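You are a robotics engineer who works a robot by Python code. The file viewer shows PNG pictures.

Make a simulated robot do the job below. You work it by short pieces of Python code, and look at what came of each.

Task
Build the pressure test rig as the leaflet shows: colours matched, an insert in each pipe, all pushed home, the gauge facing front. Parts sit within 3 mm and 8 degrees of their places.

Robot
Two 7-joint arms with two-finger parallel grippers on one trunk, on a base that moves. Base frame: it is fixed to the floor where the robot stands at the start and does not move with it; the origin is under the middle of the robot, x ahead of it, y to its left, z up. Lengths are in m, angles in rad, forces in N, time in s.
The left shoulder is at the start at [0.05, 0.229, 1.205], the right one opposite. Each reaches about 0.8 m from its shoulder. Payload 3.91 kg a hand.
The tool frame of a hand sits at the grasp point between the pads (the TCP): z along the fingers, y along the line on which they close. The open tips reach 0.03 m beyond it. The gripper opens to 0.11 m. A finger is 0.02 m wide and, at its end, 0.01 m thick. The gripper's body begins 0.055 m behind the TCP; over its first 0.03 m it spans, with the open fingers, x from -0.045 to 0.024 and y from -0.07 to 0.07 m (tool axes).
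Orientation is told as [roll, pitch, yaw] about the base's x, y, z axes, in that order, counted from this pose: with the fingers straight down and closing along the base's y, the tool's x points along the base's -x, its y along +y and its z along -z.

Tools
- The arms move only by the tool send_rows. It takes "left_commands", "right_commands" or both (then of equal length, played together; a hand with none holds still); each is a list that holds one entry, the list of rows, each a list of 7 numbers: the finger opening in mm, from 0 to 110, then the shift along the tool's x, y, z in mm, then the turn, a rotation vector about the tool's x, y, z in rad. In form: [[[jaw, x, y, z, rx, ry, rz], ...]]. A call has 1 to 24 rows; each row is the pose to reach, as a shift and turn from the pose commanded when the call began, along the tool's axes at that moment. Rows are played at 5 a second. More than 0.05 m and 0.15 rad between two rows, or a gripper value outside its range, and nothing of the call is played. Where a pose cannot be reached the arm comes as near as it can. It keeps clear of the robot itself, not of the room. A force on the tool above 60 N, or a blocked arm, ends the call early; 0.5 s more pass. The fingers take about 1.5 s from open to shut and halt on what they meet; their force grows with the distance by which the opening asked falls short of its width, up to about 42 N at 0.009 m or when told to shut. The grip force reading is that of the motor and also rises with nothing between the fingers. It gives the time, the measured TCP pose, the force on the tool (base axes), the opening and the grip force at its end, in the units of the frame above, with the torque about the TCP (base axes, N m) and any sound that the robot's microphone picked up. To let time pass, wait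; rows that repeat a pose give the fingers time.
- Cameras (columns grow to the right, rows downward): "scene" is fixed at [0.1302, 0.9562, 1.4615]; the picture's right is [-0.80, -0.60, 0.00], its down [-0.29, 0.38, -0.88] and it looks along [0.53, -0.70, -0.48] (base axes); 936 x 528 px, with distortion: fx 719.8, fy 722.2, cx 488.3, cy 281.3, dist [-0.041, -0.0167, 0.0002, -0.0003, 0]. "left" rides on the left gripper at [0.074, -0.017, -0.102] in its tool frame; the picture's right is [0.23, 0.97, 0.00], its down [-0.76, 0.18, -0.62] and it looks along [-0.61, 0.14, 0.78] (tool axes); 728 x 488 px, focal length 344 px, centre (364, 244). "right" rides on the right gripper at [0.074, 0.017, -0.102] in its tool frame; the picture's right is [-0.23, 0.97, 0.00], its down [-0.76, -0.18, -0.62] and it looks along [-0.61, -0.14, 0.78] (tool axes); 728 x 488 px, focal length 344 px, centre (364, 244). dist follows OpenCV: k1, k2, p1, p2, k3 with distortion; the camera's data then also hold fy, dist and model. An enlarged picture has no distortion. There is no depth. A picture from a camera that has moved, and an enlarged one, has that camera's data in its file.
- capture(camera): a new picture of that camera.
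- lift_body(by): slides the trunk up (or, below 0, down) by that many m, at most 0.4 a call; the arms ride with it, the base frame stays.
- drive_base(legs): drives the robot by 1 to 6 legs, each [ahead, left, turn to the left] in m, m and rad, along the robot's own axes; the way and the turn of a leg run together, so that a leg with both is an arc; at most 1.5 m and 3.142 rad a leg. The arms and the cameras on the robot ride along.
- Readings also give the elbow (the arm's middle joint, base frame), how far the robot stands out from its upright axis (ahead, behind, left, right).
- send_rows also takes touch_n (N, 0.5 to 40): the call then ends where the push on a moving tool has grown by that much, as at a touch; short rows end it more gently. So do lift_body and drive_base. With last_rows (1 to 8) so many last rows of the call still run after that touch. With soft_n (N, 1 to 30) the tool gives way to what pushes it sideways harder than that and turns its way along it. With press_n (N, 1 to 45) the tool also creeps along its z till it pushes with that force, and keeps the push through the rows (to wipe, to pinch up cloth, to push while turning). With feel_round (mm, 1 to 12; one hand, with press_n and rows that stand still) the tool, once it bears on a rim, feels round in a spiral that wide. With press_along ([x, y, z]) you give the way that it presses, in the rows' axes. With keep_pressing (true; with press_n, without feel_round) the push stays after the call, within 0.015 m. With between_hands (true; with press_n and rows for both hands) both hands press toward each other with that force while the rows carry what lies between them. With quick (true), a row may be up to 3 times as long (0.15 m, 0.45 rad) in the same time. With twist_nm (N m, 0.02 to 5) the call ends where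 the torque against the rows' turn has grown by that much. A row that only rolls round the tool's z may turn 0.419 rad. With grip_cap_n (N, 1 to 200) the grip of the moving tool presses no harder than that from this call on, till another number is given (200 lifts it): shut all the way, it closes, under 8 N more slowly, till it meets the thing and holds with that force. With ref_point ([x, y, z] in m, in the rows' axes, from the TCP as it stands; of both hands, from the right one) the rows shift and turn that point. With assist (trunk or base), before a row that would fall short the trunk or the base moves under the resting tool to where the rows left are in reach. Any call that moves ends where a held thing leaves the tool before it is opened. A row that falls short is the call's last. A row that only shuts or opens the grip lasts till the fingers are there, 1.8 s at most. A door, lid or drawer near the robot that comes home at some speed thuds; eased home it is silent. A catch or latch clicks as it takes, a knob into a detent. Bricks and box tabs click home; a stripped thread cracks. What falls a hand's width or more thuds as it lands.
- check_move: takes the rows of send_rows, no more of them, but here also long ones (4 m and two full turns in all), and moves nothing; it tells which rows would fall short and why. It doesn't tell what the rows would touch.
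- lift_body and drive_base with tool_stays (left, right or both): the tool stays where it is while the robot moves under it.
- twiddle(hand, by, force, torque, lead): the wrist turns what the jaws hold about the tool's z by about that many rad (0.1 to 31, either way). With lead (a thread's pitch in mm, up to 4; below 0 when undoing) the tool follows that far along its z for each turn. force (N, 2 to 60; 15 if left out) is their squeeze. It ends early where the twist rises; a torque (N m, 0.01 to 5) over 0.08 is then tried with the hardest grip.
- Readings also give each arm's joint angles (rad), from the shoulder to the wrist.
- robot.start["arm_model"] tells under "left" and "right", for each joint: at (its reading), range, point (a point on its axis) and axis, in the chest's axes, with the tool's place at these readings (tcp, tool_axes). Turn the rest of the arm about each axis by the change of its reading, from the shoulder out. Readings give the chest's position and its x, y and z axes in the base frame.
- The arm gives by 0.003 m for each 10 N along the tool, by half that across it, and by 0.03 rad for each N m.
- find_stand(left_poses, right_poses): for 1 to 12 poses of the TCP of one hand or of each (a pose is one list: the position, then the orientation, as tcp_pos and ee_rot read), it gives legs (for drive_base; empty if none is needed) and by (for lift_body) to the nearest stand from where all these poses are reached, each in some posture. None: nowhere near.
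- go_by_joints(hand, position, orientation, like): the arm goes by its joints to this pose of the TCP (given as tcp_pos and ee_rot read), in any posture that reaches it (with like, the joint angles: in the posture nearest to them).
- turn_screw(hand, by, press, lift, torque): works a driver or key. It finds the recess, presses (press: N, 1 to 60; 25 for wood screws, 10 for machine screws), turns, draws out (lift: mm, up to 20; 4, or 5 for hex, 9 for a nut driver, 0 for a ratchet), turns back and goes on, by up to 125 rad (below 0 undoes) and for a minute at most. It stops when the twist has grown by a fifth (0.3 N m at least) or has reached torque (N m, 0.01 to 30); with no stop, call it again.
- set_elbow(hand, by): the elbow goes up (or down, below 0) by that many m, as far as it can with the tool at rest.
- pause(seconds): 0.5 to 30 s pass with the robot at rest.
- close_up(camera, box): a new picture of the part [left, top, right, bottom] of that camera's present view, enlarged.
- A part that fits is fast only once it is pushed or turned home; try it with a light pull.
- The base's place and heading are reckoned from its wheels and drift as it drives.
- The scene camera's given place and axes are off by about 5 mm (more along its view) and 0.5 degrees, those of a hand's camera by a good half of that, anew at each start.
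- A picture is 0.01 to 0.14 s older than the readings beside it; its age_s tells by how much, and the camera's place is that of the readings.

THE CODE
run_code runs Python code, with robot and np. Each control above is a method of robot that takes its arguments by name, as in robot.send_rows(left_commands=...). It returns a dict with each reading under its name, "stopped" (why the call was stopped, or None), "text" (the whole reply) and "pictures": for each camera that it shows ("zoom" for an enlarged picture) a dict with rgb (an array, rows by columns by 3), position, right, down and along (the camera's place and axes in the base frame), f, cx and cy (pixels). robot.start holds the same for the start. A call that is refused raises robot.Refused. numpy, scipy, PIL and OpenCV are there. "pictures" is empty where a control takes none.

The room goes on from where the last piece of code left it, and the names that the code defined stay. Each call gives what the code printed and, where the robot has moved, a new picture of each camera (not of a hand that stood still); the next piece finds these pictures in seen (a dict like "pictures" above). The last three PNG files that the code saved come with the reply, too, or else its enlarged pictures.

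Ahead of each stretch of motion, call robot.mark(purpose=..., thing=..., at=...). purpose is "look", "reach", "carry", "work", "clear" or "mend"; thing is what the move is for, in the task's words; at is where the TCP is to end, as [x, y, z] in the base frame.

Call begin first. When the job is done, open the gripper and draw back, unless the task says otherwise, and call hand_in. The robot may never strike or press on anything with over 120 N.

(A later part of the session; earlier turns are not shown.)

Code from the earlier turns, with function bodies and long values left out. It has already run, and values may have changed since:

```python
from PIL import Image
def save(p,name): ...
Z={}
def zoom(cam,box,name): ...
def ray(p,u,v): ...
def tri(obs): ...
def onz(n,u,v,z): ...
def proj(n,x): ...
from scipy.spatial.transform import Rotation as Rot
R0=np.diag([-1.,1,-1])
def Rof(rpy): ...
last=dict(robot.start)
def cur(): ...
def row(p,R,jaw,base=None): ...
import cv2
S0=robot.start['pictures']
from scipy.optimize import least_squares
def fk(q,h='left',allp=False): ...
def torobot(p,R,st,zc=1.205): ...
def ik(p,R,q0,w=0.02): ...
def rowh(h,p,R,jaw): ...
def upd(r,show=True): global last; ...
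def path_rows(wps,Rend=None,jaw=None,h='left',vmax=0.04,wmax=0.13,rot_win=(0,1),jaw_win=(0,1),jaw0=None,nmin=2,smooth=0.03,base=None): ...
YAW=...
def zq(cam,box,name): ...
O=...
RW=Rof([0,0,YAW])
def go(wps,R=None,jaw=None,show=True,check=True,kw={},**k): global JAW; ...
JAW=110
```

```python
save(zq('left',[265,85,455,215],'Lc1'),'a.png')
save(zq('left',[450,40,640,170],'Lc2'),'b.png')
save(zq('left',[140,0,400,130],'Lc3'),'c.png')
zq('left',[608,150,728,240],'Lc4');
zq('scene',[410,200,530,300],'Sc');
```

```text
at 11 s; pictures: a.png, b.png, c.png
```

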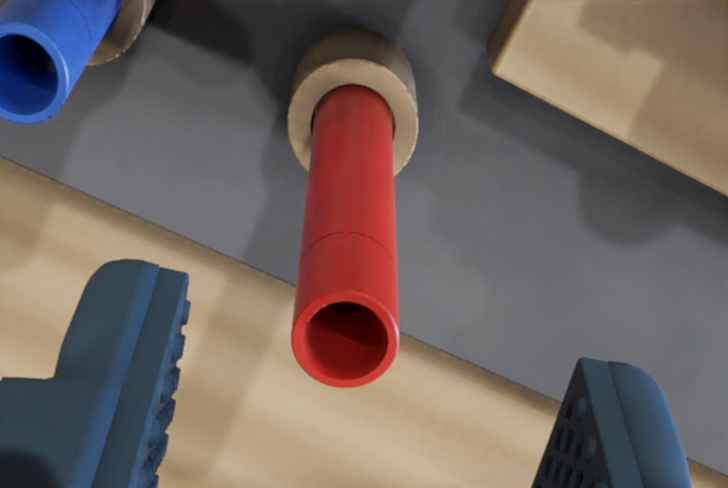

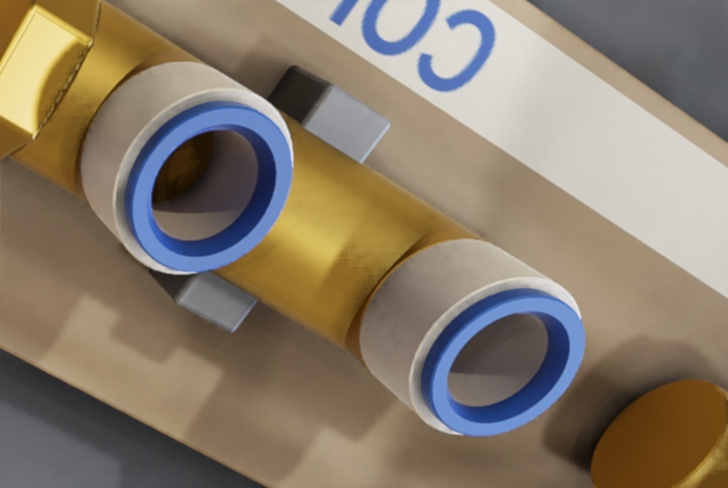

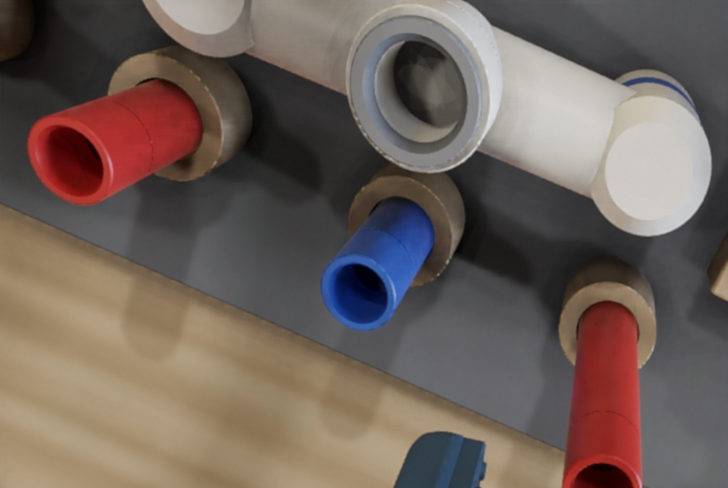

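```python
from scipy.ndimage import map_coordinates,gaussian_filter
def projN(p,X):
    d=np.asarray(X)-p['position'];z=d@p['along']
    return np.stack([p['cx']+p['f']*(d@p['right'])/z,p['cy']+p['f']*(d@p['down'])/z],-1)
def cylsil(p,c,r,L,both=True,ax=np.array([0,0,1.]),n=90,Lside=None):
    # outline of a cylinder whose top centre is c and which runs L down; returns px points and outward normals
    o=np.array(p['position']);v=c-o;vh=v-(v@ax)*ax;dh=np.linalg.norm(vh);e1=vh/dh;e2=np.cross(ax,e1)
    a0=np.arccos(-min(r/dh,1.0))
    ring=lambda cc,a:cc+r*(np.cos(a)[:,None]*e1+np.sin(a)[:,None]*e2)
    segs=[ring(c,np.linspace(-a0,a0,n))]
    t=np.linspace(0,L,20)[:,None]
    segs.append(ring(c,np.array([a0]))-t*ax)
    if both: segs.append(ring(c-L*ax,np.linspace(a0,2*np.pi-a0+1e-6,n)))
    segs.append(ring(c,np.array([-a0]))-t[::-1]*ax)
    P=[];N=[];cen=projN(p,c-L/2*ax)
    for s in segs:
        q=projN(p,s);tg=np.gradient(q,axis=0);nn=np.stack([tg[:,1],-tg[:,0]],1);nn/=np.linalg.norm(nn,axis=1)[:,None]+1e-12
        nn*=np.sign(np.sum(nn*(q-cen),1))[:,None];P.append(q);N.append(nn)
    return np.vstack(P),np.vstack(N)
def chan(p,mode):
    im=np.asarray(p['rgb']).astype(float);R_,G_,B_=im[...,0],im[...,1],im[...,2]
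    if mode=='red': return (R_-G_-np.abs(G_-B_)*0.7)
    if mode=='blue': return (B_-R_)
    if mode=='white': return im.min(2)
    if mode=='dark': return -im.mean(2)
def fitcyl(name,uv,z,r,L,mode,both=True,fr=True,ax=np.array([0,0,1.]),mask=None,fL=False):
    p=Z[name];I=gaussian_filter(chan(p,mode),0.8);c=onz(name,*uv,z);x=np.array([c[0],c[1],r,L])
    H,W=I.shape
    def mod(x): return cylsil(p,np.array([x[0],x[1],z]),x[2],x[3],both,ax)
    for w in (9,6,4,3):
        q,nn=mod(x);s=np.arange(-w,w+.01,0.25)
        pts=q[:,None,:]+s[None,:,None]*nn[:,None,:]
        pr=map_coordinates(I,[pts[...,1]-0.5,pts[...,0]-0.5],order=1,mode='nearest')
        g=-np.gradient(pr,axis=1)*4;k=g.argmax(1);gm=g.max(1)
        ok=(q[:,0]>w)&(q[:,0]<W-w)&(q[:,1]>w)&(q[:,1]<H-w)&(gm>0.3*np.median(gm))&(k>0)&(k<len(s)-1)
        if mask is not None: ok&=mask(q)
        e=q+s[k][:,None]*nn
        def f(y):
            qq,_=mod(y);return np.r_[np.sum((qq-e)*nn,1)[ok],(y[2]-r)*(100 if fr else 1e6),(y[3]-L)*(1000 if fL else 1e6)]
        sol=least_squares(f,x,loss='soft_l1',f_scale=0.4,x_scale=1e-3);x=sol.x
    c=np.array([x[0],x[1],z]);u=projN(p,c)
    FIT[name]=FIT.get(name,[])+[(mod(x)[0],u)]
    return u,c,x[2],x[3],float(np.median(np.abs(sol.fun[:-2]))),int(ok.sum())
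FIT={}
def showfit(name,fn):
    im=np.ascontiguousarray(np.asarray(Z[name]['rgb']).astype(np.uint8)).copy()
    for q,u in FIT.get(name,[]):
        for a in q[::2]: cv2.circle(im,(int(a[0]),int(a[1])),1,(0,255,0),-1)
        cv2.drawMarker(im,(int(u[0]),int(u[1])),(255,255,0),cv2.MARKER_CROSS,9,1)
    Image.fromarray(im).save(fn)
OB={}
def addc(k,name,uv,z,r,L,mode,both=True,**kw):
    res=fitcyl(name,uv,z,r,L,mode,both,**kw);OB.setdefault(k,{})[name]=res[0]
    print(k,name,np.round(res[0],1),res[1],'r %.2f L %.2f res %.2f n %d'%(res[2]*1e3,res[3]*1e3,res[4],res[5]))
for k,name,uv,m in [('co','sCold',(535,120),'blue'),('ci','sCold',(342.5,243),'blue'),('hi','sHot',(515.5,131),'red'),('ho','sHot',(279,280),'red'),('co','Lb1',(405,221),'blue'),('ci','Lb1',(602,300),'blue'),('ci','Lb2',(138,228),'blue'),('hi','Lb2',(502,379),'red'),('co','Lc2',(215,186),'blue'),('ci','Lc2',(509,364),'blue')]:
    addc(k,name,uv,0.9025,0.0113,0.0035,m,fL=True)
for k,name,uv,m,z in [('LR','sBr',(188,96),'red',0.9425),('LR','Lb1',(88.5,401),'red',0.9425),('LR','Lc1',(345,340),'red',0.9425),('LB','p1',(506,58),'blue',0.9425),('LB','Lb3',(93,389),'blue',0.9425),('SR','sBr',(437,78),'red',0.9025),('SR','Lb3',(444,391),'red',0.9025),('SR','Lc3',(70,160),'red',0.9025),('SB','sBr',(318,150),'blue',0.9025),('SB','Lc3',(358,293),'blue',0.9025)]:
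    addc(k,name,uv,z,0.0075,0.02,m,both=False)
save(Z['Lc4'],'c.png');showfit('Lc2','a.png');showfit('Lc3','b.png')
```

```text
co sCold [534.9 120.4] [0.6862 0.2549 0.9025] r 11.38 L 3.57 res 0.23 n 220
ci sCold [342.2 243. ] [0.6884 0.3146 0.9025] r 11.39 L 3.59 res 0.23 n 207
hi sHot [515.1 130.7] [0.6918 0.4043 0.9025] r 11.45 L 3.52 res 0.24 n 220
ho sHot [278.6 281.3] [0.694  0.4642 0.9025] r 11.46 L 3.48 res 0.24 n 220
co Lb1 [405.3 222.2] [0.6958 0.2549 0.9025] r 11.34 L 3.40 res 0.25 n 220
ci Lb1 [601.3 303.3] [0.6976 0.3148 0.9025] r 11.31 L 3.41 res 0.24 n 219
ci Lb2 [138.3 230. ] [0.6976 0.3148 0.9025] r 11.32 L 3.59 res 0.22 n 213
hi Lb2 [503.6 381.1] [0.7002 0.4047 0.9025] r 11.32 L 3.52 res 0.25 n 220
co Lc2 [211.4 192.6] [0.6942 0.2543 0.9025] r 11.42 L 3.68 res 0.25 n 216
ci Lc2 [507.3 368.7] [0.6958 0.3143 0.9025] r 11.41 L 3.60 res 0.22 n 217
LR sBr [187.7  95.8] [0.7458 0.1964 0.9425] r 7.38 L 20.00 res 0.25 n 130
LR Lb1 [ 88.8 402.7] [0.7563 0.1938 0.9425] r 7.29 L 20.00 res 0.01 n 130
LR Lc1 [345.4 340.3] [0.7558 0.1926 0.9425] r 7.33 L 20.00 res 0.23 n 128
LB p1 [505.7  57.6] [0.741  0.038  0.9425] r 7.32 L 20.00 res 0.24 n 130
LB Lb3 [ 94.2 389.6] [0.7529 0.0357 0.9425] r 7.35 L 20.00 res 0.24 n 130
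SR sBr [437.4  79.7] [0.7426 0.0873 0.9025] r 7.37 L 20.00 res 0.24 n 130
SR Lb3 [445.2 391.8] [0.7541 0.0849 0.9025] r 7.34 L 20.00 res 0.01 n 130
SR Lc3 [ 70.9 161.1] [0.754  0.0838 0.9025] r 7.46 L 20.00 res 0.00 n 130
SB sBr [317.5 151.4] [0.7443 0.1418 0.9025] r 7.32 L 20.00 res 0.02 n 130
SB Lc3 [358.8 293.3] [0.755  0.1383 0.9025] r 7.41 L 20.00 res 0.24 n 130
at 11 s; pictures: c.png, a.png, b.png
```

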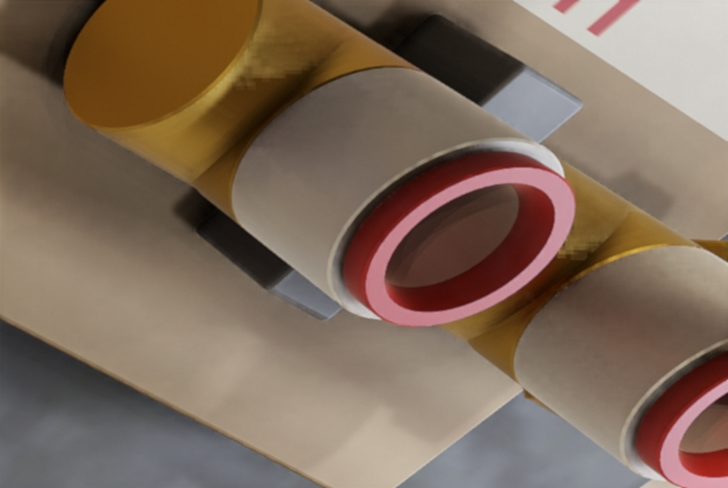

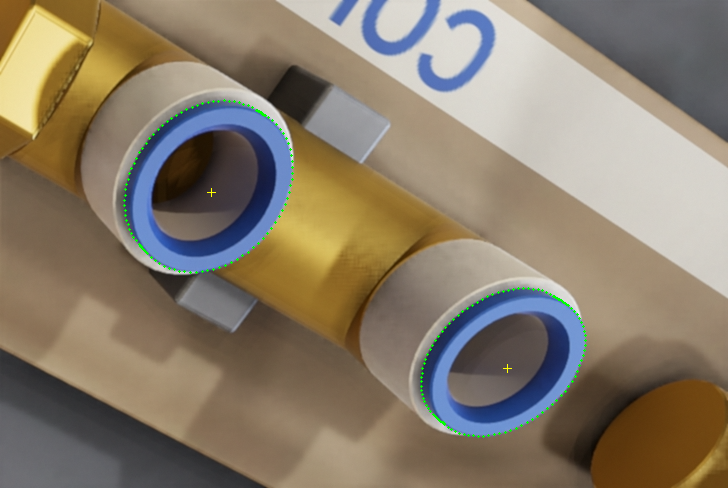

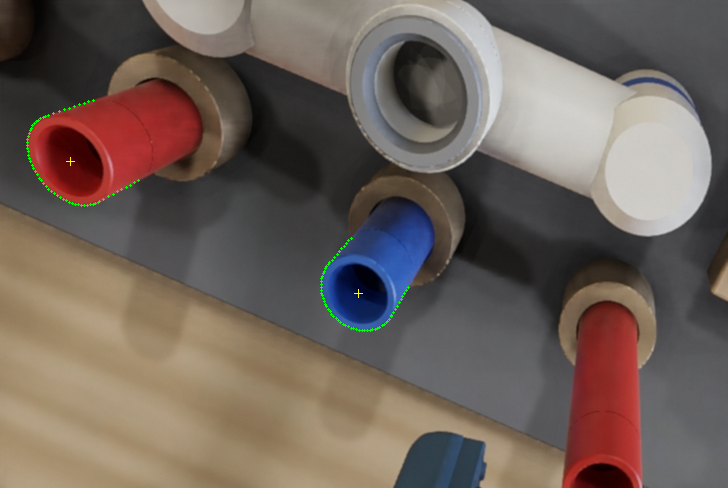

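```python
addc('hi','Lc4',(470,247),0.9025,0.0113,0.0035,'red',fL=True)
OB['brB']={'sBr':np.array([336,320.]),'Lb1':np.array([152,155.]),'Lc3':np.array([648,171.])}
OB['rc']={'sBr':np.array([620,184.]),'Lb3':np.array([383,131.])}
OB['brR']={'sBr':np.array([515,186.]),'Lb3':np.array([535,257.])}
WT={'brB':2,'rc':3,'brR':3}
TIPS=[('Lc1',(188,274),-1,0.0437),('Lc1',(581,358),1,0.0437),('Lb2',(622,126),1,0.110),('Lb1',(57,38),-1,0.110)]
CAL=np.zeros(12)
def isscene(p): return abs(p['position'][1]-0.9562)<1e-3
def corr(p,cal=None,dp=None):
    cal=CAL if cal is None else cal
    q=dict(p)
    if isscene(p):
        Rm=Rot.from_rotvec(cal[9:12]).as_matrix();c0=np.array([0.68,0.25,0.9])
        q['position']=c0+Rm@(p['position']-c0)+cal[6:9]
    else:
        Rm=Rot.from_rotvec(p['Rt']@cal[3:6]).as_matrix();q['position']=p['position']+p['Rt']@cal[:3]
        if dp is not None:
            Rd=Rot.from_rotvec(dp[3:]).as_matrix();q['position']=p['tcp']+Rd@(q['position']-p['tcp'])+dp[:3];Rm=Rd@Rm
    for k in('right','down','along'): q[k]=Rm@p[k]
    return q
PT={}
def bundle(verbose=True):
    global CAL,TIP,DP
    keys=[k for k in OB if len(OB[k])>=2]
    gid=lambda n:tuple(np.round(Z[n]['tcp'],4))
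    groups=sorted({gid(n) for k in keys for n in OB[k] if not isscene(Z[n])})
    X0=[PT.get(k,None) if k in PT else tri([(n,*u) for n,u in OB[k].items()])[0] for k in keys]
    x0=np.r_[CAL,0.008,0.0,0.03,np.zeros(6*len(groups)),np.ravel(X0)];ng=len(groups)
    def f(x,rep=False):
        cal=x[:12];tip=x[12:15];dp=x[15:15+6*ng].reshape(-1,6);X=x[15+6*ng:].reshape(-1,3);res=[];cache={}
        for k,P in zip(keys,X):
            for n,u in OB[k].items():
                if n not in cache: cache[n]=corr(Z[n],cal,None if isscene(Z[n]) else dp[groups.index(gid(n))])
                p=cache[n];dd=(P-p['position'])@p['along'];e=(projN(p,P)-u)/p['f']*dd
                res+=list(e/(0.00015*WT.get(k,1)))
                if rep and np.linalg.norm(e)>0.0004: print('   res',k,n,np.round(e*1e3,2))
        for n,u,s,w in TIPS:
            p=corr(Z[n],cal);P=p['tcp']+p['Rt']@np.array([tip[0],s*(w/2+tip[1]),tip[2]])
            e=(projN(p,P)-u)/p['f']*0.15;res+=list(e/0.0003)
            if rep: print('   tip',n,np.round(e*1e3,2))
        res+=list(cal[:3]/0.002)+list(cal[3:6]/0.004)+list(cal[6:9]/0.01)+list(cal[9:]/0.012)
        res+=[(tip[0]-0.009)/0.002,tip[1]/0.002,(tip[2]-0.03)/0.002]
        res+=list((dp[:,:3]/0.0003).ravel())+list((dp[:,3:]/0.0012).ravel())
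        d=dict(zip(keys,X))
        for a,b,L in(('co','ci',0.06),('ci','hi',0.09),('hi','ho',0.06)):
            if a in d and b in d: res+=[(np.linalg.norm(d[a]-d[b])-L)/0.0001,(d[a][2]-d[b][2])/0.0001]
        return np.array(res)
    s=least_squares(f,x0,x_scale=1e-3,loss='soft_l1',f_scale=2);x=s.x
    CAL=x[:12];TIP=x[12:15];DP=dict(zip(groups,x[15:15+6*ng].reshape(-1,6)))
    for k,P in zip(keys,x[15+6*ng:].reshape(-1,3)): PT[k]=P
    if verbose:
        f(x,True);print('cal',np.round(CAL*1e3,2),'tip',TIP,'cost',s.cost)
        for g in groups: print('  dp',np.array(g),np.round(DP[g]*1e3,2))
        for k in keys: print(k,PT[k],len(OB[k]))
bundle()
def conz(n,u,z):
    return onz(corr(Z[n]),*u,z)
print('ho',conz('sHot',OB['ho']['sHot'],PT['hi'][2]))
```

```text
hi Lc4 [468.5 249.1] [0.6983 0.4044 0.9025] r 11.43 L 3.75 res 0.25 n 220
   res brB Lb1 [-1.01 -0.6 ]
   res brB Lc3 [0.83 0.41]
   res rc sBr [0.38 0.15]
   tip Lc1 [-0.72  2.06]
   tip Lc1 [-0.63  1.81]
   tip Lb2 [ 0.72 -1.75]
   tip Lb1 [ 0.74 -1.33]
cal [ 0.16  1.97 -1.04 -0.2   0.75  4.4   7.69  1.78  1.78 -0.15  1.52  2.96] tip [0.0091 0.0014 0.0311] cost 58.80541581304585
  dp [0.6027 0.2472 1.0785] [-0.5  -0.05  0.2  -0.36  0.71  0.42]
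  dp [0.75   0.1949 0.9993] [ 0.49  0.05 -0.21  0.1  -0.69 -0.96]
co [0.6944 0.2559 0.9038] 3
ci [0.6965 0.3159 0.9038] 4
hi [0.6994 0.4058 0.9038] 3
LR [0.7567 0.1946 0.9415] 3
LB [0.7527 0.035  0.9414] 2
SR [0.7541 0.0847 0.9012] 3
SB [0.7554 0.1397 0.9014] 2
brB [0.714  0.1862 0.8842] 3
rc [0.7102 0.0535 0.8679] 2
brR [0.7189 0.0956 0.8832] 2
ho [0.7016 0.4656 0.9038]
at 11 s; pictures: none, as the robot has not moved
```

```python
r=robot.capture(camera='left');print(r['text'])
def mount(p,tcp,Rt): return Rt.T@(p['position']-tcp),Rt.T@np.array([p['right'],p['down'],p['along']]).T
ms=[mount(S0['left'],np.array(robot.start['left_tcp_pos']),Rof(robot.start['left_ee_rot']))]+[mount(Z[n],Z[n]['tcp'],Z[n]['Rt']) for n in('La','Lb1','Lc1')]
for a,b in ms: print(a,b.ravel())
```

```text
taken
[ 0.0737 -0.0176 -0.1018] [ 0.2282 -0.7612 -0.607   0.9737  0.1791  0.1415  0.0011 -0.6232  0.782 ]
[ 0.0735 -0.0187 -0.102 ] [ 0.2248 -0.7626 -0.6065  0.9745  0.1747  0.1414 -0.0019 -0.6228  0.7823]
[ 0.0724 -0.0189 -0.1039] [ 0.228  -0.7618 -0.6064  0.9737  0.1765  0.1443 -0.0029 -0.6233  0.782 ]
[ 0.0759 -0.0179 -0.1026] [ 0.2274 -0.7608 -0.6077  0.9738  0.1775  0.1422 -0.0003 -0.6242  0.7813]
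at 11 s; pictures: none, as the robot has not moved
```

```python
print(r.keys(), r['pictures']['left']['position'], Z['Lc1']['position'])
r=upd(robot.pause(seconds=0.5))
p=robot.capture(camera='left')['pictures']['left']
print(p['position'],mount(p,*cur()))
```

```text
dict_keys(['stopped', 'text', 'taken', 'pictures']) [0.6796 0.1622 1.1022] [0.6796 0.1622 1.1022]
t 12.0 stop: None | p [0.7502, 0.1949, 0.9992] rot [0.002, 0.002, 0.202] F [-0.7, 0.6, 0.1] T [-0.03, 0.0, 0.0] w 0.0437 g 0.0
[0.6796 0.1622 1.102 ] (array([ 0.0759, -0.0177, -0.1027]), array([[ 0.2262, -0.761 , -0.6079],
       [ 0.9741,  0.1771,  0.1408],
       [ 0.0005, -0.6241,  0.7814]]))
at 12 s; pictures: scene
```

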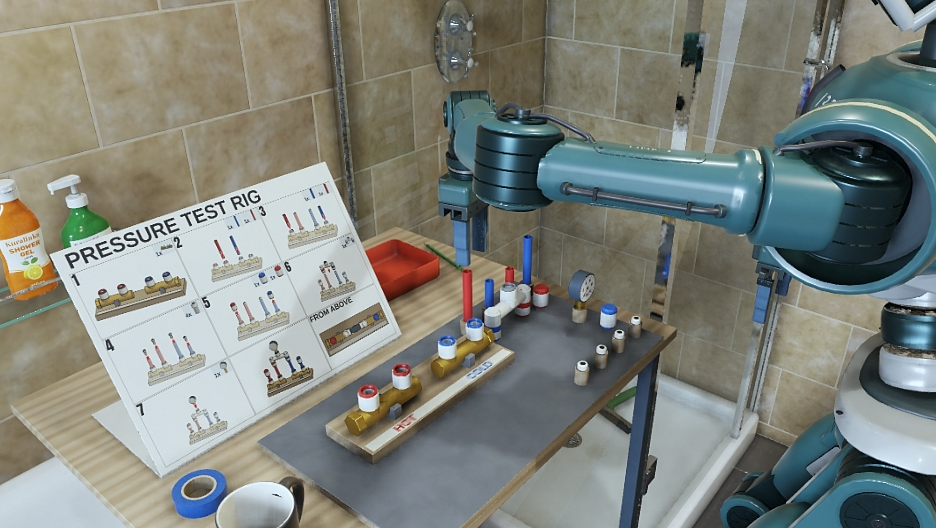

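```python
MP=np.array([0.074,-0.0174,-0.102])
_r=np.array([0.227,0.9739,0.]);_r/=np.linalg.norm(_r);_a=np.array([-0.607,0.1418,0.782]);_a-=_r*(_a@_r);_a/=np.linalg.norm(_a)
MR=np.array([_r,np.cross(_a,_r),_a]).T
GR={}   # view groups: one for each resting pose
def regview(n,g):
    p=Z[n];Rc=np.array([p['right'],p['down'],p['along']]).T
    Rt=Rot.from_matrix(Rc@MR.T).as_matrix();t=p['position']-Rt@MP
    p['g']=g
    if g not in GR:
        dr=Rot.from_matrix(p['Rt']@Rt.T).as_rotvec()
        GR[g]=dict(t0=(t+p['tcp'])/2,R0=Rot.from_rotvec(dr/2).as_matrix()@Rt,d=np.zeros(6),tcam=t,tread=p['tcp'].copy())
for n in('Lb1','Lb2','Lb3'): regview(n,'b')
for n in('Lc1','Lc2','Lc3','Lc4'): regview(n,'c')
def gpose(g,d=None):
    G=GR[g];d=G['d'] if d is None else d
    return G['t0']+d[:3],Rot.from_rotvec(d[3:]).as_matrix()@G['R0']
def corr(p,cal=None,d=None):
    cal=CAL if cal is None else cal
    q=dict(p)
    if isscene(p):
        Rm=Rot.from_rotvec(cal[9:12]).as_matrix();c0=np.array([0.68,0.25,0.9])
        q['position']=c0+Rm@(p['position']-c0)+cal[6:9]
        for k in('right','down','along'): q[k]=Rm@p[k]
    else:
        t,Rt=gpose(p['g'],d);q['position']=t+Rt@(MP+cal[:3]);Rc=Rt@Rot.from_rotvec(cal[3:6]).as_matrix()@MR
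        q['right'],q['down'],q['along']=Rc.T;q['tcp']=t;q['Rt']=Rt
    return q
TOBS=[]  # points fixed in the tool: (key, view, uv); key -> prior in TPRI
TPRI={}
TPT={}
def bundle(verbose=True,show=None):
    global CAL,TIP
    keys=[k for k in OB if len(OB[k])>=2 or k=='ho']
    groups=sorted({Z[n]['g'] for k in keys for n in OB[k] if not isscene(Z[n])}|{Z[n]['g'] for k,n,u in TOBS})
    tk=sorted({k for k,n,u in TOBS})
    X0=[PT[k] if k in PT else tri([(corr(Z[n]),*u) for n,u in OB[k].items()])[0] for k in keys]
    ng=len(groups);nt=len(tk)
    x0=np.r_[CAL,TIP,np.ravel([GR[g]['d'] for g in groups]),np.ravel([TPT.get(k,TPRI[k][0]) for k in tk]),np.ravel(X0)]
    def un(x): return x[:12],x[12:15],x[15:15+6*ng].reshape(-1,6),x[15+6*ng:15+6*ng+3*nt].reshape(-1,3),x[15+6*ng+3*nt:].reshape(-1,3)
    def f(x,rep=False):
        cal,tip,dp,TP,X=un(x);res=[];cache={};cg={}
        def cam(n):
            if n not in cache:
                g=Z[n].get('g','S')
                if g not in cg: cg[g]=corr(Z[n],cal,None if g=='S' else dp[groups.index(g)])
                cache[n]=dict(cg[g],f=Z[n]['f'],cx=Z[n]['cx'],cy=Z[n]['cy'])
            return cache[n]
        def err(n,P,u):
            p=cam(n);return (projN(p,P)-u)/p['f']*((P-p['position'])@p['along'])
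        for k,P in zip(keys,X):
            for n,u in OB[k].items():
                e=err(n,P,u);res+=list(e/(0.00012*WT.get(k,1)))
                if rep and np.linalg.norm(e)>0.0003: print('   res',k,n,np.round(e*1e3,2))
        for n,u,s,w in TIPS:
            p=corr(Z[n],cal);e=(projN(p,p['tcp']+p['Rt']@np.array([tip[0],s*(w/2+tip[1]),tip[2]]))-u)/p['f']*0.15;res+=list(e/0.0002)
            if rep and np.linalg.norm(e)>0.0002: print('   tip',n,np.round(e*1e3,2))
        for k,n,u in TOBS:
            p=cam(n);P=TP[tk.index(k)];e=err(n,p['tcp']+p['Rt']@P,u);res+=list(e/0.00012)
            if rep and np.linalg.norm(e)>0.0002: print('   held',k,n,np.round(e*1e3,2))
        for k,P in zip(tk,TP): res+=list((P-TPRI[k][0])/TPRI[k][1])
        res+=list(cal[:3]/0.002)+list(cal[3:6]/0.004)+list(cal[6:9]/0.01)+list(cal[9:]/0.012)
        res+=[(tip[0]-0.009)/0.002,tip[1]/0.002,(tip[2]-0.03)/0.002]
        res+=list((dp[:,:3]/0.0007).ravel())+list((dp[:,3:]/0.0013).ravel())
        d=dict(zip(keys,X))
        for a,b,L in(('co','ci',0.06),('ci','hi',0.09),('hi','ho',0.06)):
            if a in d and b in d: res+=[(np.linalg.norm(d[a]-d[b])-L)/0.0001,(d[a][2]-d[b][2])/0.0001]
        return np.array(res)
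    s=least_squares(f,x0,x_scale=1e-3,loss='soft_l1',f_scale=2,max_nfev=30);x=s.x
    CAL,TIP,dp,TP,X=[np.array(a) for a in un(x)]
    for g,d in zip(groups,dp): GR[g]['d']=d
    for k,P in zip(keys,X): PT[k]=P
    for k,P in zip(tk,TP): TPT[k]=P
    if verbose:
        f(x,True);print('cal',np.round(CAL*1e3,2),'tip',TIP,'cost',round(s.cost,1))
        for g in groups[-4:]: print('  ',g,gpose(g)[0],'read',GR[g]['tread'],'cam',GR[g]['tcam'],np.round(GR[g]['d']*1e3,2))
        for k in keys:
            if show is None or k in show: print(k,PT[k],len(OB[k]))
        for k in tk: print('held',k,TPT[k])
CAL[:6]=0;PT['ho']=np.array([0.7016,0.4656,0.9038]);WT['brB']=5
bundle()
t,Rt=gpose('c');print('LR in tool',Rt.T@(PT['LR']-t))
```

```text
res brB Lb1 [-1.01 -0.59]
   res brB Lc3 [0.88 0.49]
   res rc sBr [0.43 0.16]
   res rc Lb3 [-0.01  0.44]
cal [-0.05  1.33 -1.04  0.72 -1.21  0.33  8.43  1.94  0.97 -1.56 -0.06  6.56] tip [0.0094 0.001  0.0311] cost 6.7
   b [0.6034 0.2466 1.0798] read [0.6027 0.2472 1.0785] cam [0.6044 0.2464 1.0804] [-0.2  -0.16  0.34 -0.07 -0.11  0.33]
   c [0.7493 0.1947 0.9993] read [0.75   0.1949 0.9993] cam [0.7483 0.1942 1.    ] [ 0.16  0.15 -0.34  0.03  0.01 -0.52]
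co [0.6953 0.256  0.9028] 3
ci [0.697  0.316  0.9028] 4
hi [0.6996 0.406  0.9028] 3
ho [0.7014 0.4659 0.9028] 1
LR [0.7579 0.1947 0.9407] 3
LB [0.7549 0.0344 0.9404] 2
SR [0.7558 0.0845 0.9004] 3
SB [0.7569 0.1397 0.9005] 2
brB [0.7152 0.1862 0.8833] 3
rc [0.7121 0.053  0.867 ] 2
brR [0.7206 0.0953 0.8823] 2
LR in tool [-0.0087 -0.0018  0.0586]
at 12 s; pictures: none, as the robot has not moved
```

```python
CMD=[gpose('c')[0].copy(),gpose('c')[1].copy()]
def send(rows,show=True,check=False,**kw):
    global JAW
    if check:
        c=robot.check_move(left_commands=[rows])
        if 'every row' not in c['text']: raise RuntimeError(c['text'])
    r=upd(robot.send_rows(left_commands=[rows],**kw),show);JAW=rows[-1][0]
    a=np.array(rows[-1][1:],float)
    if r.get('stopped') or kw.get('press_n') or kw.get('soft_n'): CMD[0],CMD[1]=cur()
    else: CMD[0],CMD[1]=CMD[0]+CMD[1]@a[:3]/1000,CMD[1]@Rot.from_rotvec(a[3:]).as_matrix()
    return r
def mk(wps,R=None,jaw=None,**k):
    return path_rows(wps,RW if R is None else R,JAW if jaw is None else jaw,jaw0=JAW,base=(CMD[0],CMD[1]),**k)
def go(wps,R=None,jaw=None,show=True,check=True,kw={},shut=None,**k):
    rows=mk(wps,R,jaw,**k)
    if shut is not None: rows.append([float(shut)]+rows[-1][1:])
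    return send(rows,show,check,**kw)
def V(cam,box,name,g=None,fn=None):
    p=zq(cam,box,name)
    if cam=='left': regview(name,g)
    if fn: save(p,fn)
    return p
def around(P,g=None,half=45,cam='left'):
    # box of the full picture round a world point
    p=robot.capture(camera=cam)['pictures'][cam]
    if cam=='left':
        p['tcp'],p['Rt']=cur();Z['_f']=p;regview('_f',g)
    u=projN(corr(p),P);H,W=p['rgb'].shape[:2];hw=half*W/H
    x=np.clip(u[0],hw,W-hw);y=np.clip(u[1],half,H-half)
    return [x-hw,y-half,x+hw,y+half]
tg=PT['LR']+[0,0,-0.008]
robot.mark(purpose='reach',thing='long red pipe',at=list(map(float,tg)))
r=go([tg+[0,0,0.04],tg],jaw=30,vmax=0.018,shut=0)
print(CMD[0])
V('left',[270,70,460,290],'Ld1','d','a.png');V('scene',[400,240,540,350],'Sd',fn='b.png');
```

```text
t 14.0 stop: None | p [0.7611, 0.1936, 0.931] rot [0.004, -0.001, 0.202] F [-0.5, 3.5, 0.5] T [0.25, 0.03, -0.03] w 0.0145 g 41.6
   > left joints allow a turn about the tool's z of: [0.698, -5.236]
[0.7579 0.1947 0.9327]
at 14 s; pictures: scene, left, a.png, b.png
```

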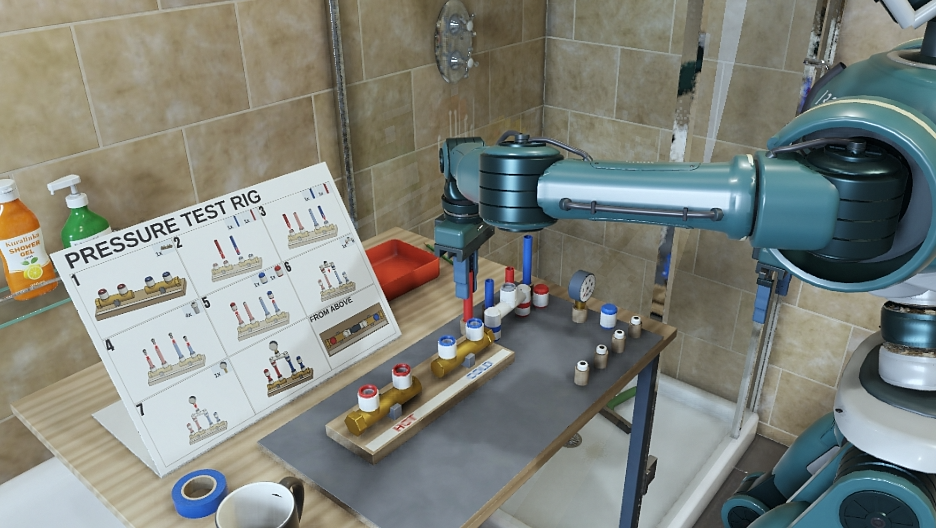

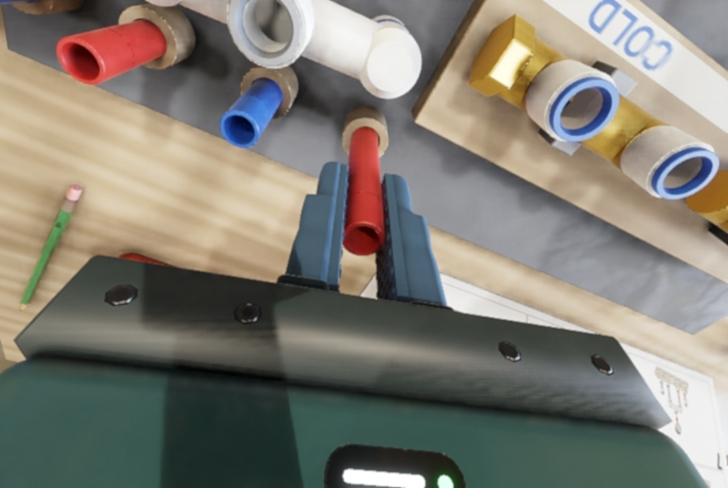

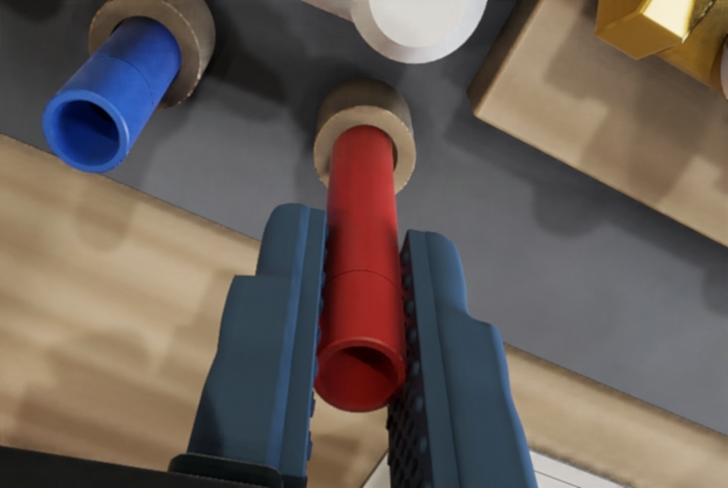

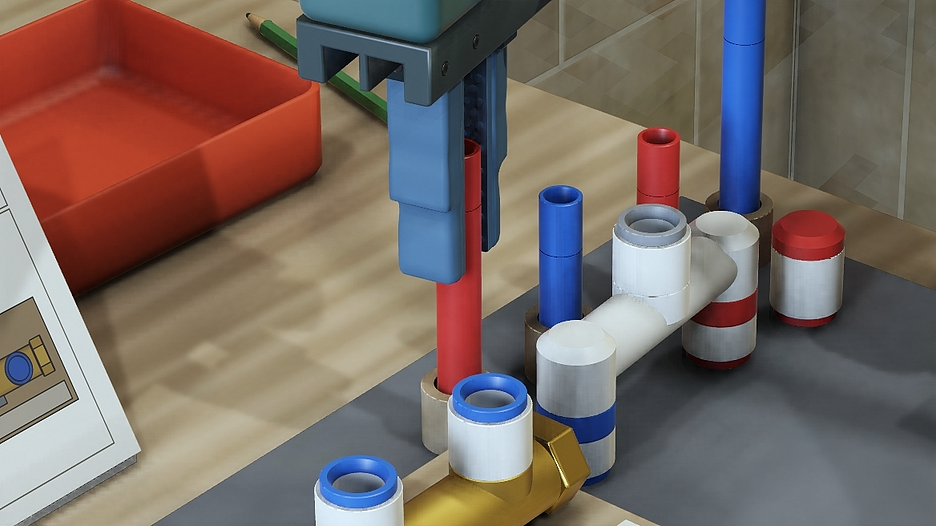

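```python
SPEC={'co':(0.0114,0.0035,'blue',True),'ci':(0.0114,0.0035,'blue',True),'hi':(0.0114,0.0035,'red',True),'ho':(0.0114,0.0035,'red',True),
'LR':(0.0074,0.02,'red',False),'LB':(0.0074,0.02,'blue',False),'SR':(0.0074,0.02,'red',False),'SB':(0.0074,0.02,'blue',False)}
def blobshift(name,k,z):
    # coarse search of the outline round its predicted place
    r,L,m,both=SPEC[k];p=Z[name];u0=projN(corr(p),PT[k]);I=gaussian_filter(chan(p,m),2.0)
    q,nn=cylsil(p,onz(name,*u0,z),r,L,both);best=None
    S=int(p['f']*0.006/np.linalg.norm(PT[k]-p['position']))
    for du in range(-S,S+1,2):
        for dv in range(-S,S+1,2):
            a=q+[du,dv]-3*nn;b=q+[du,dv]+3*nn
            sc=np.mean(map_coordinates(I,[a[:,1],a[:,0]],order=1,mode='nearest')-map_coordinates(I,[b[:,1],b[:,0]],order=1,mode='nearest'))
            if best is None or sc>best[0]: best=(sc,du,dv)
    return u0+best[1:]
def meas(k,g,half=42,fn=None,mask=None,cam='left'):
    n='%s_%s_%s'%(cam[0].upper(),g,k);V(cam,around(PT[k],g,half,cam),n,g);FIT.pop(n,None)
    r,L,m,both=SPEC[k];z=PT[k][2];u=blobshift(n,k,z)
    addc(k,n,u,z,r,L,m,both,fL=both,mask=mask)
    if fn: showfit(n,fn)
    return n
for k in('co','ci','SB','SR'): meas(k,'d',55)
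FIT.pop('Ld1',None)
res=fitcyl('Ld1',(360,377),0.9407,0.0074,0.002,'red',both=False);print(res)
TOBS=[('LRtop','Ld1',res[0])];TPRI['LRtop']=(np.array([0,0,-0.008]),np.array([0.004,0.0002,0.002]))
bundle();showfit('Ld1','a.png');showfit('L_d_ci','b.png')
t,Rt=gpose('d');print(Rot.from_matrix(Rt@R0.T).as_euler('xyz'))
```

```text
co L_d_co [368.1 248.9] [0.6955 0.2557 0.9028] r 11.42 L 3.56 res 0.25 n 217
ci L_d_ci [546.6 249. ] [0.6972 0.3157 0.9028] r 11.42 L 3.62 res 0.25 n 220
SB L_d_SB [365.9 248.6] [0.757  0.1395 0.9005] r 7.49 L 20.00 res 0.23 n 129
SR L_d_SR [361.3 249.1] [0.756  0.0845 0.9004] r 7.52 L 20.00 res 0.24 n 130
(array([361.3666, 378.4587]), array([0.7584, 0.1934, 0.9407]), np.float64(0.0069254317110648824), np.float64(0.001999999992284341), 0.6407953296550404, 111)
   res brB Lb1 [-1.01 -0.59]
   res brB Lc3 [0.88 0.49]
   res rc sBr [0.42 0.16]
   res rc Lb3 [-0.01  0.43]
cal [-0.35  1.25 -0.22  0.51 -1.53  0.16  8.82  2.07  0.41 -1.34  0.    6.82] tip [0.009  0.001  0.0319] cost 8.1
   b [0.6034 0.2467 1.0799] read [0.6027 0.2472 1.0785] cam [0.6044 0.2464 1.0804] [-0.16 -0.11  0.48 -0.04 -0.16  0.44]
   c [0.7494 0.1948 0.9995] read [0.75   0.1949 0.9993] cam [0.7483 0.1942 1.    ] [ 0.21  0.27 -0.17  0.07  0.04 -0.47]
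   d [0.7611 0.1941 0.9311] read [0.7611 0.1936 0.931 ] cam [0.7613 0.195  0.9317] [-0.08 -0.17 -0.3  -0.29 -0.08 -0.11]
co [0.6956 0.2562 0.9023] 4
ci [0.6974 0.3161 0.9023] 5
hi [0.6999 0.4061 0.9023] 3
ho [0.7017 0.4661 0.9023] 1
LR [0.7583 0.1949 0.9402] 3
LB [0.7553 0.0346 0.9398] 2
SR [0.7562 0.0847 0.8998] 4
SB [0.7573 0.1399 0.9   ] 3
brB [0.7156 0.1863 0.8827] 3
rc [0.7125 0.0532 0.8664] 2
brR [0.721  0.0955 0.8818] 2
held LRtop [ 0.003   0.0001 -0.0096]
[ 0.0039 -0.0017  0.202 ]
at 14 s; pictures: a.png, b.png
```

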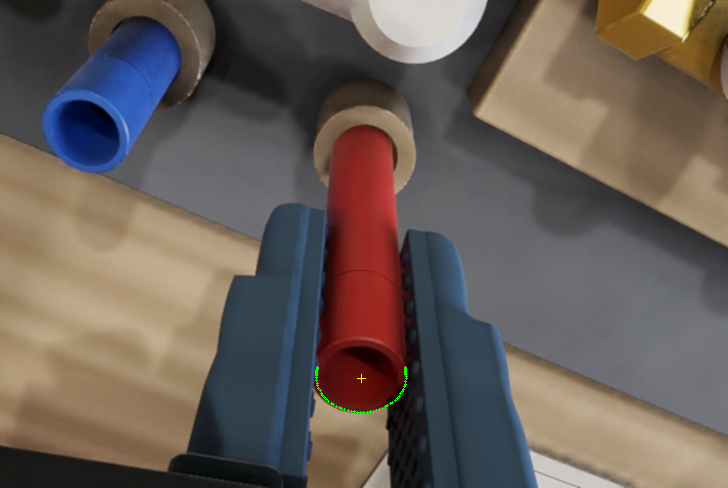

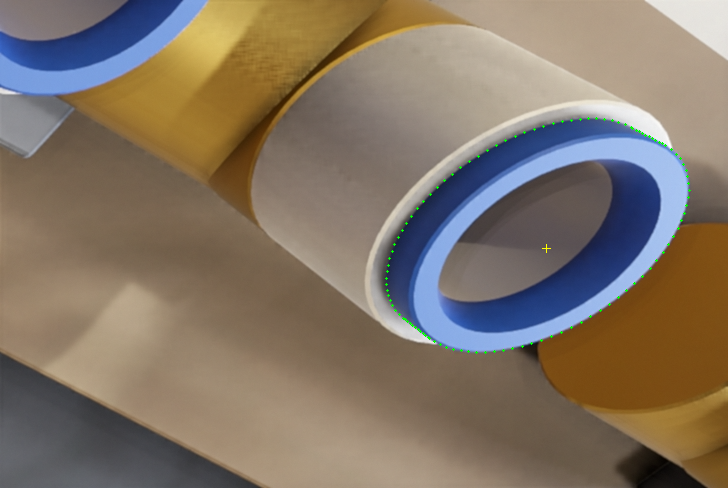

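```python
CMD[0]=np.array([0.7603,0.1925,0.9328])
tg=np.array([0.7029,0.4067,1.011])
robot.mark(purpose='carry',thing='long red pipe to the inner hot socket',at=[0.7029,0.4067,0.982])
r=go([CMD[0]+[0,0.001,0.1],tg+[0,0,0.025],tg],vmax=0.03,smooth=0.04)
print(last['left_joint angles'])
V('left',[300,75,440,195],'Le1','e','a.png');V('scene',around(PT['hi']+[0,0,0.03],half=50,cam='scene'),'Se',fn='b.png');
```

```text
t 17.3 stop: None | p [0.704, 0.4044, 1.0079] rot [-0.002, -0.005, 0.2] F [0.2, -0.6, -0.3] T [-0.02, -0.01, 0.0] w 0.0141 g 42.2
   > left joints allow a turn about the tool's z of: [0.524, -5.411]
[1.676, 1.007, -1.754, 1.466, -1.506, 1.478, -2.487]
at 17 s; pictures: scene, left, a.png, b.png
```

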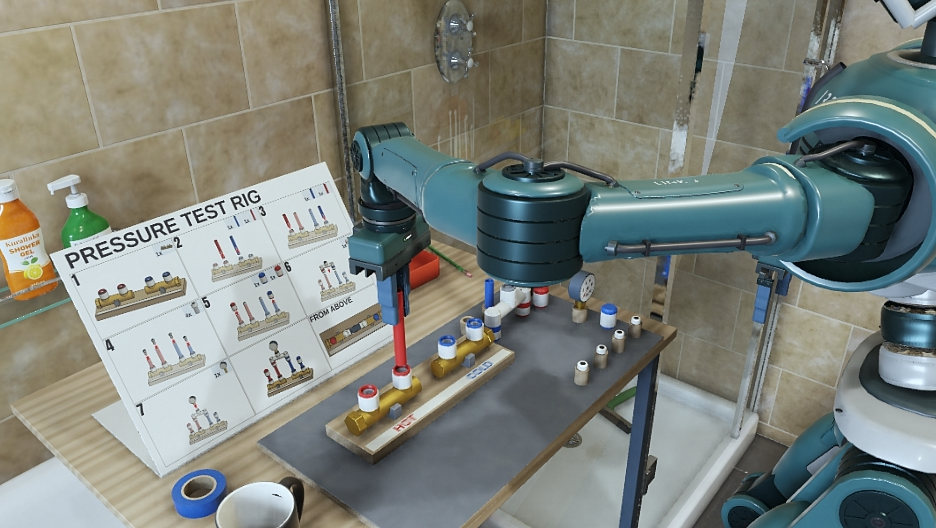

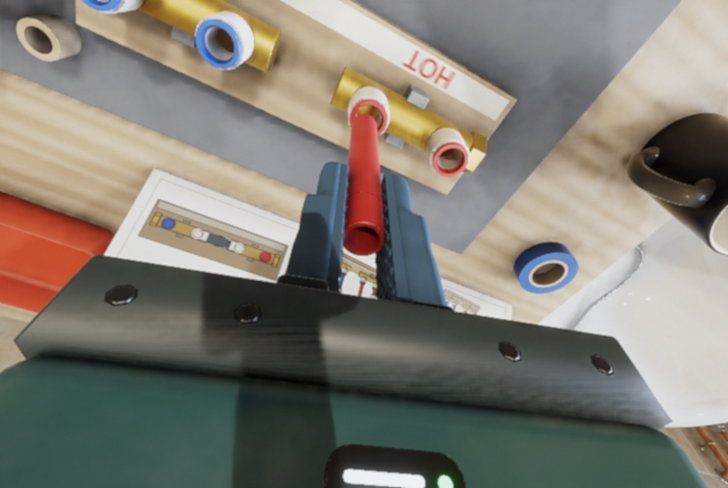

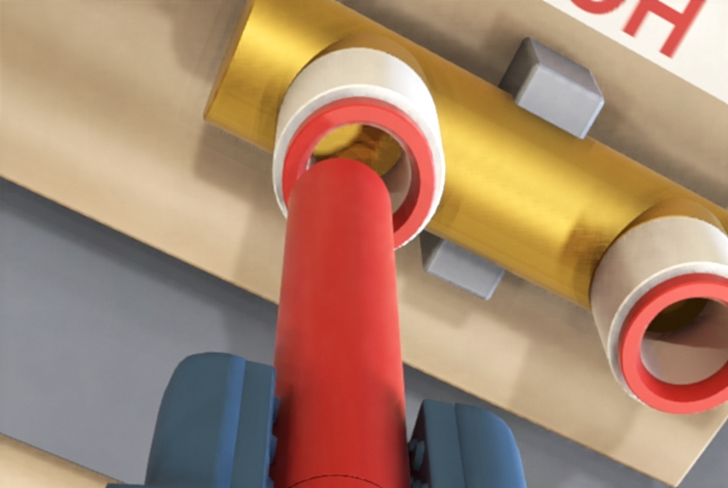

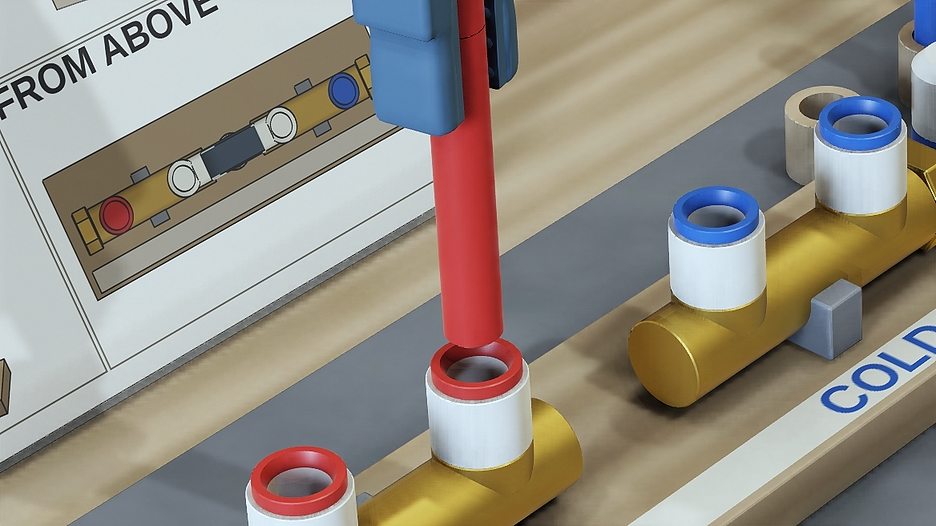

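```python
def cylsil(p,c,r,L,both=True,ax=np.array([0,0,1.]),n=90):
    # both: True = whole outline, False = top end and sides (c top centre), 'bot' = lower end and sides (c lower centre)
    o=np.array(p['position']);v=c-o;vh=v-(v@ax)*ax;dh=np.linalg.norm(vh);e1=vh/dh;e2=np.cross(ax,e1)
    a0=np.arccos(-min(r/dh,1.0))
    ring=lambda cc,a:cc+r*(np.cos(a)[:,None]*e1+np.sin(a)[:,None]*e2)
    if both=='bot': c=c+L*ax
    segs=[] if both=='bot' else [ring(c,np.linspace(-a0,a0,n))]
    t=np.linspace(0,L,40 if both=='bot' else 20)[:,None]
    segs.append(ring(c,np.array([a0]))-t*ax)
    if both: segs.append(ring(c-L*ax,np.linspace(a0,2*np.pi-a0+1e-6,n)))
    segs.append(ring(c,np.array([-a0]))-t[::-1]*ax)
    P=[];N=[];cen=projN(p,c-L/2*ax)
    for s in segs:
        q=projN(p,s);tg=np.gradient(q,axis=0);nn=np.stack([tg[:,1],-tg[:,0]],1);nn/=np.linalg.norm(nn,axis=1)[:,None]+1e-12
        nn*=np.sign(np.sum(nn*(q-cen),1))[:,None];P.append(q);N.append(nn)
    return np.vstack(P),np.vstack(N)
for k in('ho','ci'): meas(k,'e',45)
addc('hi','Le1',(358,180),0.9023,0.0114,0.0035,'red',mask=lambda q:(q[:,1]<185)|((q[:,0]>398)&(q[:,1]<245)),fL=False)
bundle(show=['hi','ho'])
a=fitcyl('Le1',(340,208),0.908,0.0074,0.025,'red',both='bot',mask=lambda q:(q[:,1]>250)|((q[:,0]>315)&(q[:,1]<215)));print(a)
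b=fitcyl('Se',(473,331),0.909,0.0074,0.03,'red',both='bot',mask=lambda q:(q[:,1]<339)|((q[:,0]>455)&(q[:,0]<480)));print(b)
P,e=tri([(corr(Z['Le1']),*a[0]),(corr(Z['Se']),*b[0])]);print('tip',P,e,'socket-tip',(PT['hi']-P)*1e3)
t,Rt=gpose('e');print('tip in tool',Rt.T@(P-t),Rot.from_matrix(Rt@R0.T).as_euler('xyz'))
showfit('Le1','a.png');showfit('Se','b.png')
```

```text
ho L_e_ho [363.2 232.4] [0.6999 0.4636 0.9023] r 11.40 L 3.41 res 0.25 n 216
ci L_e_ci [362.8 230.6] [0.6956 0.3142 0.9023] r 11.42 L 3.42 res 0.24 n 219
hi Le1 [358.8 183.8] [0.6981 0.4038 0.9023] r 11.36 L 3.50 res 0.25 n 163
   res brB Lb1 [-1.01 -0.59]
   res brB Lc3 [0.88 0.49]
   res rc sBr [0.43 0.16]
   res rc Lb3 [-0.01  0.45]
cal [-0.38  1.23 -0.22  0.7  -1.46 -0.54  8.79  1.71 -0.   -1.74  0.12  7.56] tip [0.009 0.001 0.032] cost 9.2
   b [0.6032 0.2465 1.0797] read [0.6027 0.2472 1.0785] cam [0.6044 0.2464 1.0804] [-0.35 -0.27  0.29 -0.2  -0.01  0.49]
   c [0.7492 0.1947 0.9993] read [0.75   0.1949 0.9993] cam [0.7483 0.1942 1.    ] [ 0.05  0.17 -0.36 -0.    0.06 -0.32]
   d [0.761  0.194  0.9309] read [0.7611 0.1936 0.931 ] cam [0.7613 0.195  0.9317] [-0.24 -0.27 -0.5  -0.33 -0.1   0.01]
   e [0.7044 0.4044 1.009 ] read [0.704  0.4044 1.0079] cam [0.7037 0.4036 1.009 ] [ 0.52  0.37  0.58  0.16 -0.17 -0.03]
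hi [0.6996 0.4059 0.902 ] 4
ho [0.7013 0.4659 0.902 ] 2
held LRtop [ 0.003   0.0001 -0.0097]
(array([339.633 , 210.3964]), array([0.7011, 0.4021, 0.908 ]), np.float64(0.007528235332741123), np.float64(0.02500000000000781), 0.24927410729366975, 93)
(array([474.0991, 329.9581]), array([0.6951, 0.4011, 0.909 ]), np.float64(0.007483692491060812), np.float64(0.029999999999970405), 0.2390185903940738, 135)
tip [0.7018 0.4038 0.9097] [np.float64(0.0), np.float64(0.0)] socket-tip [-2.2267  2.0907 -7.6617]
tip in tool [0.003  0.0001 0.0993] [-0.0017 -0.004   0.1999]
at 17 s; pictures: a.png, b.png
```

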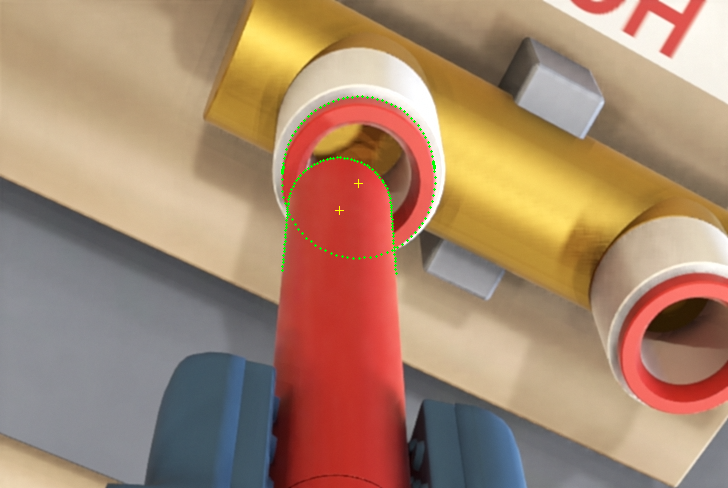

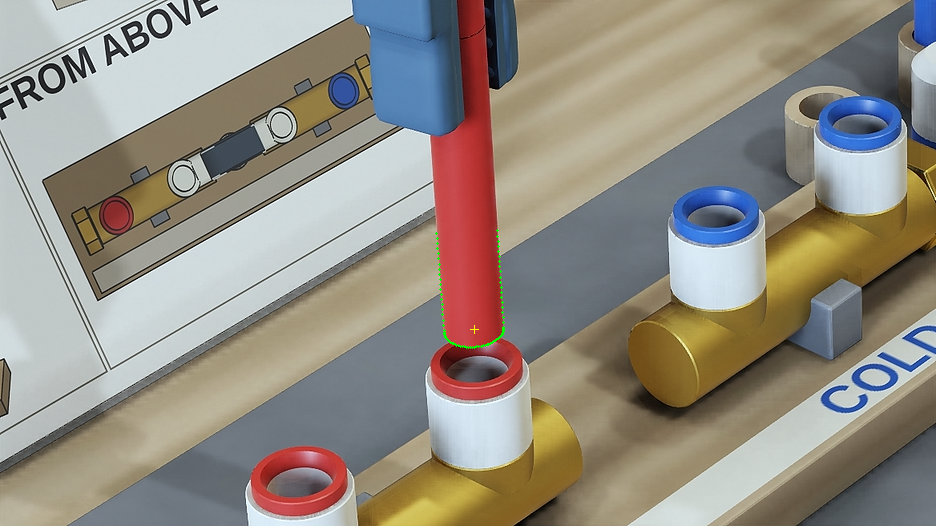

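```python
d=PT['hi']-P
robot.mark(purpose='work',thing='push the long red pipe into the inner hot socket',at=[0.7022,0.4065,0.98])
c=CMD[0].copy()
def rows_rel(ds,jaw=None):
    return [[float(JAW if jaw is None else jaw)]+list(map(float,CMD[1].T@np.array(x)*1000))+[0.,0.,0.] for x in ds]
ds=[[d[0]*0.7,d[1]*0.7,-0.002],[d[0],d[1],-0.004]]+[[d[0],d[1],-z] for z in np.arange(0.007,0.034,0.003)]
r=send(rows_rel(ds),touch_n=8)
V('left',[300,75,440,195],'Lf1','f','a.png');V('scene',around(PT['hi']+[0,0,0.03],half=50,cam='scene'),'Sf',fn='b.png');
```

```text
t 19.9 stop: None | p [0.7014, 0.4076, 0.981] rot [-0.012, -0.009, 0.198] F [2.0, -2.4, 0.9] T [-0.22, -0.16, 0.08] w 0.0141 g 41.9
   > left joints allow a turn about the tool's z of: [0.524, -5.411]
at 20 s; pictures: scene, left, a.png, b.png
```

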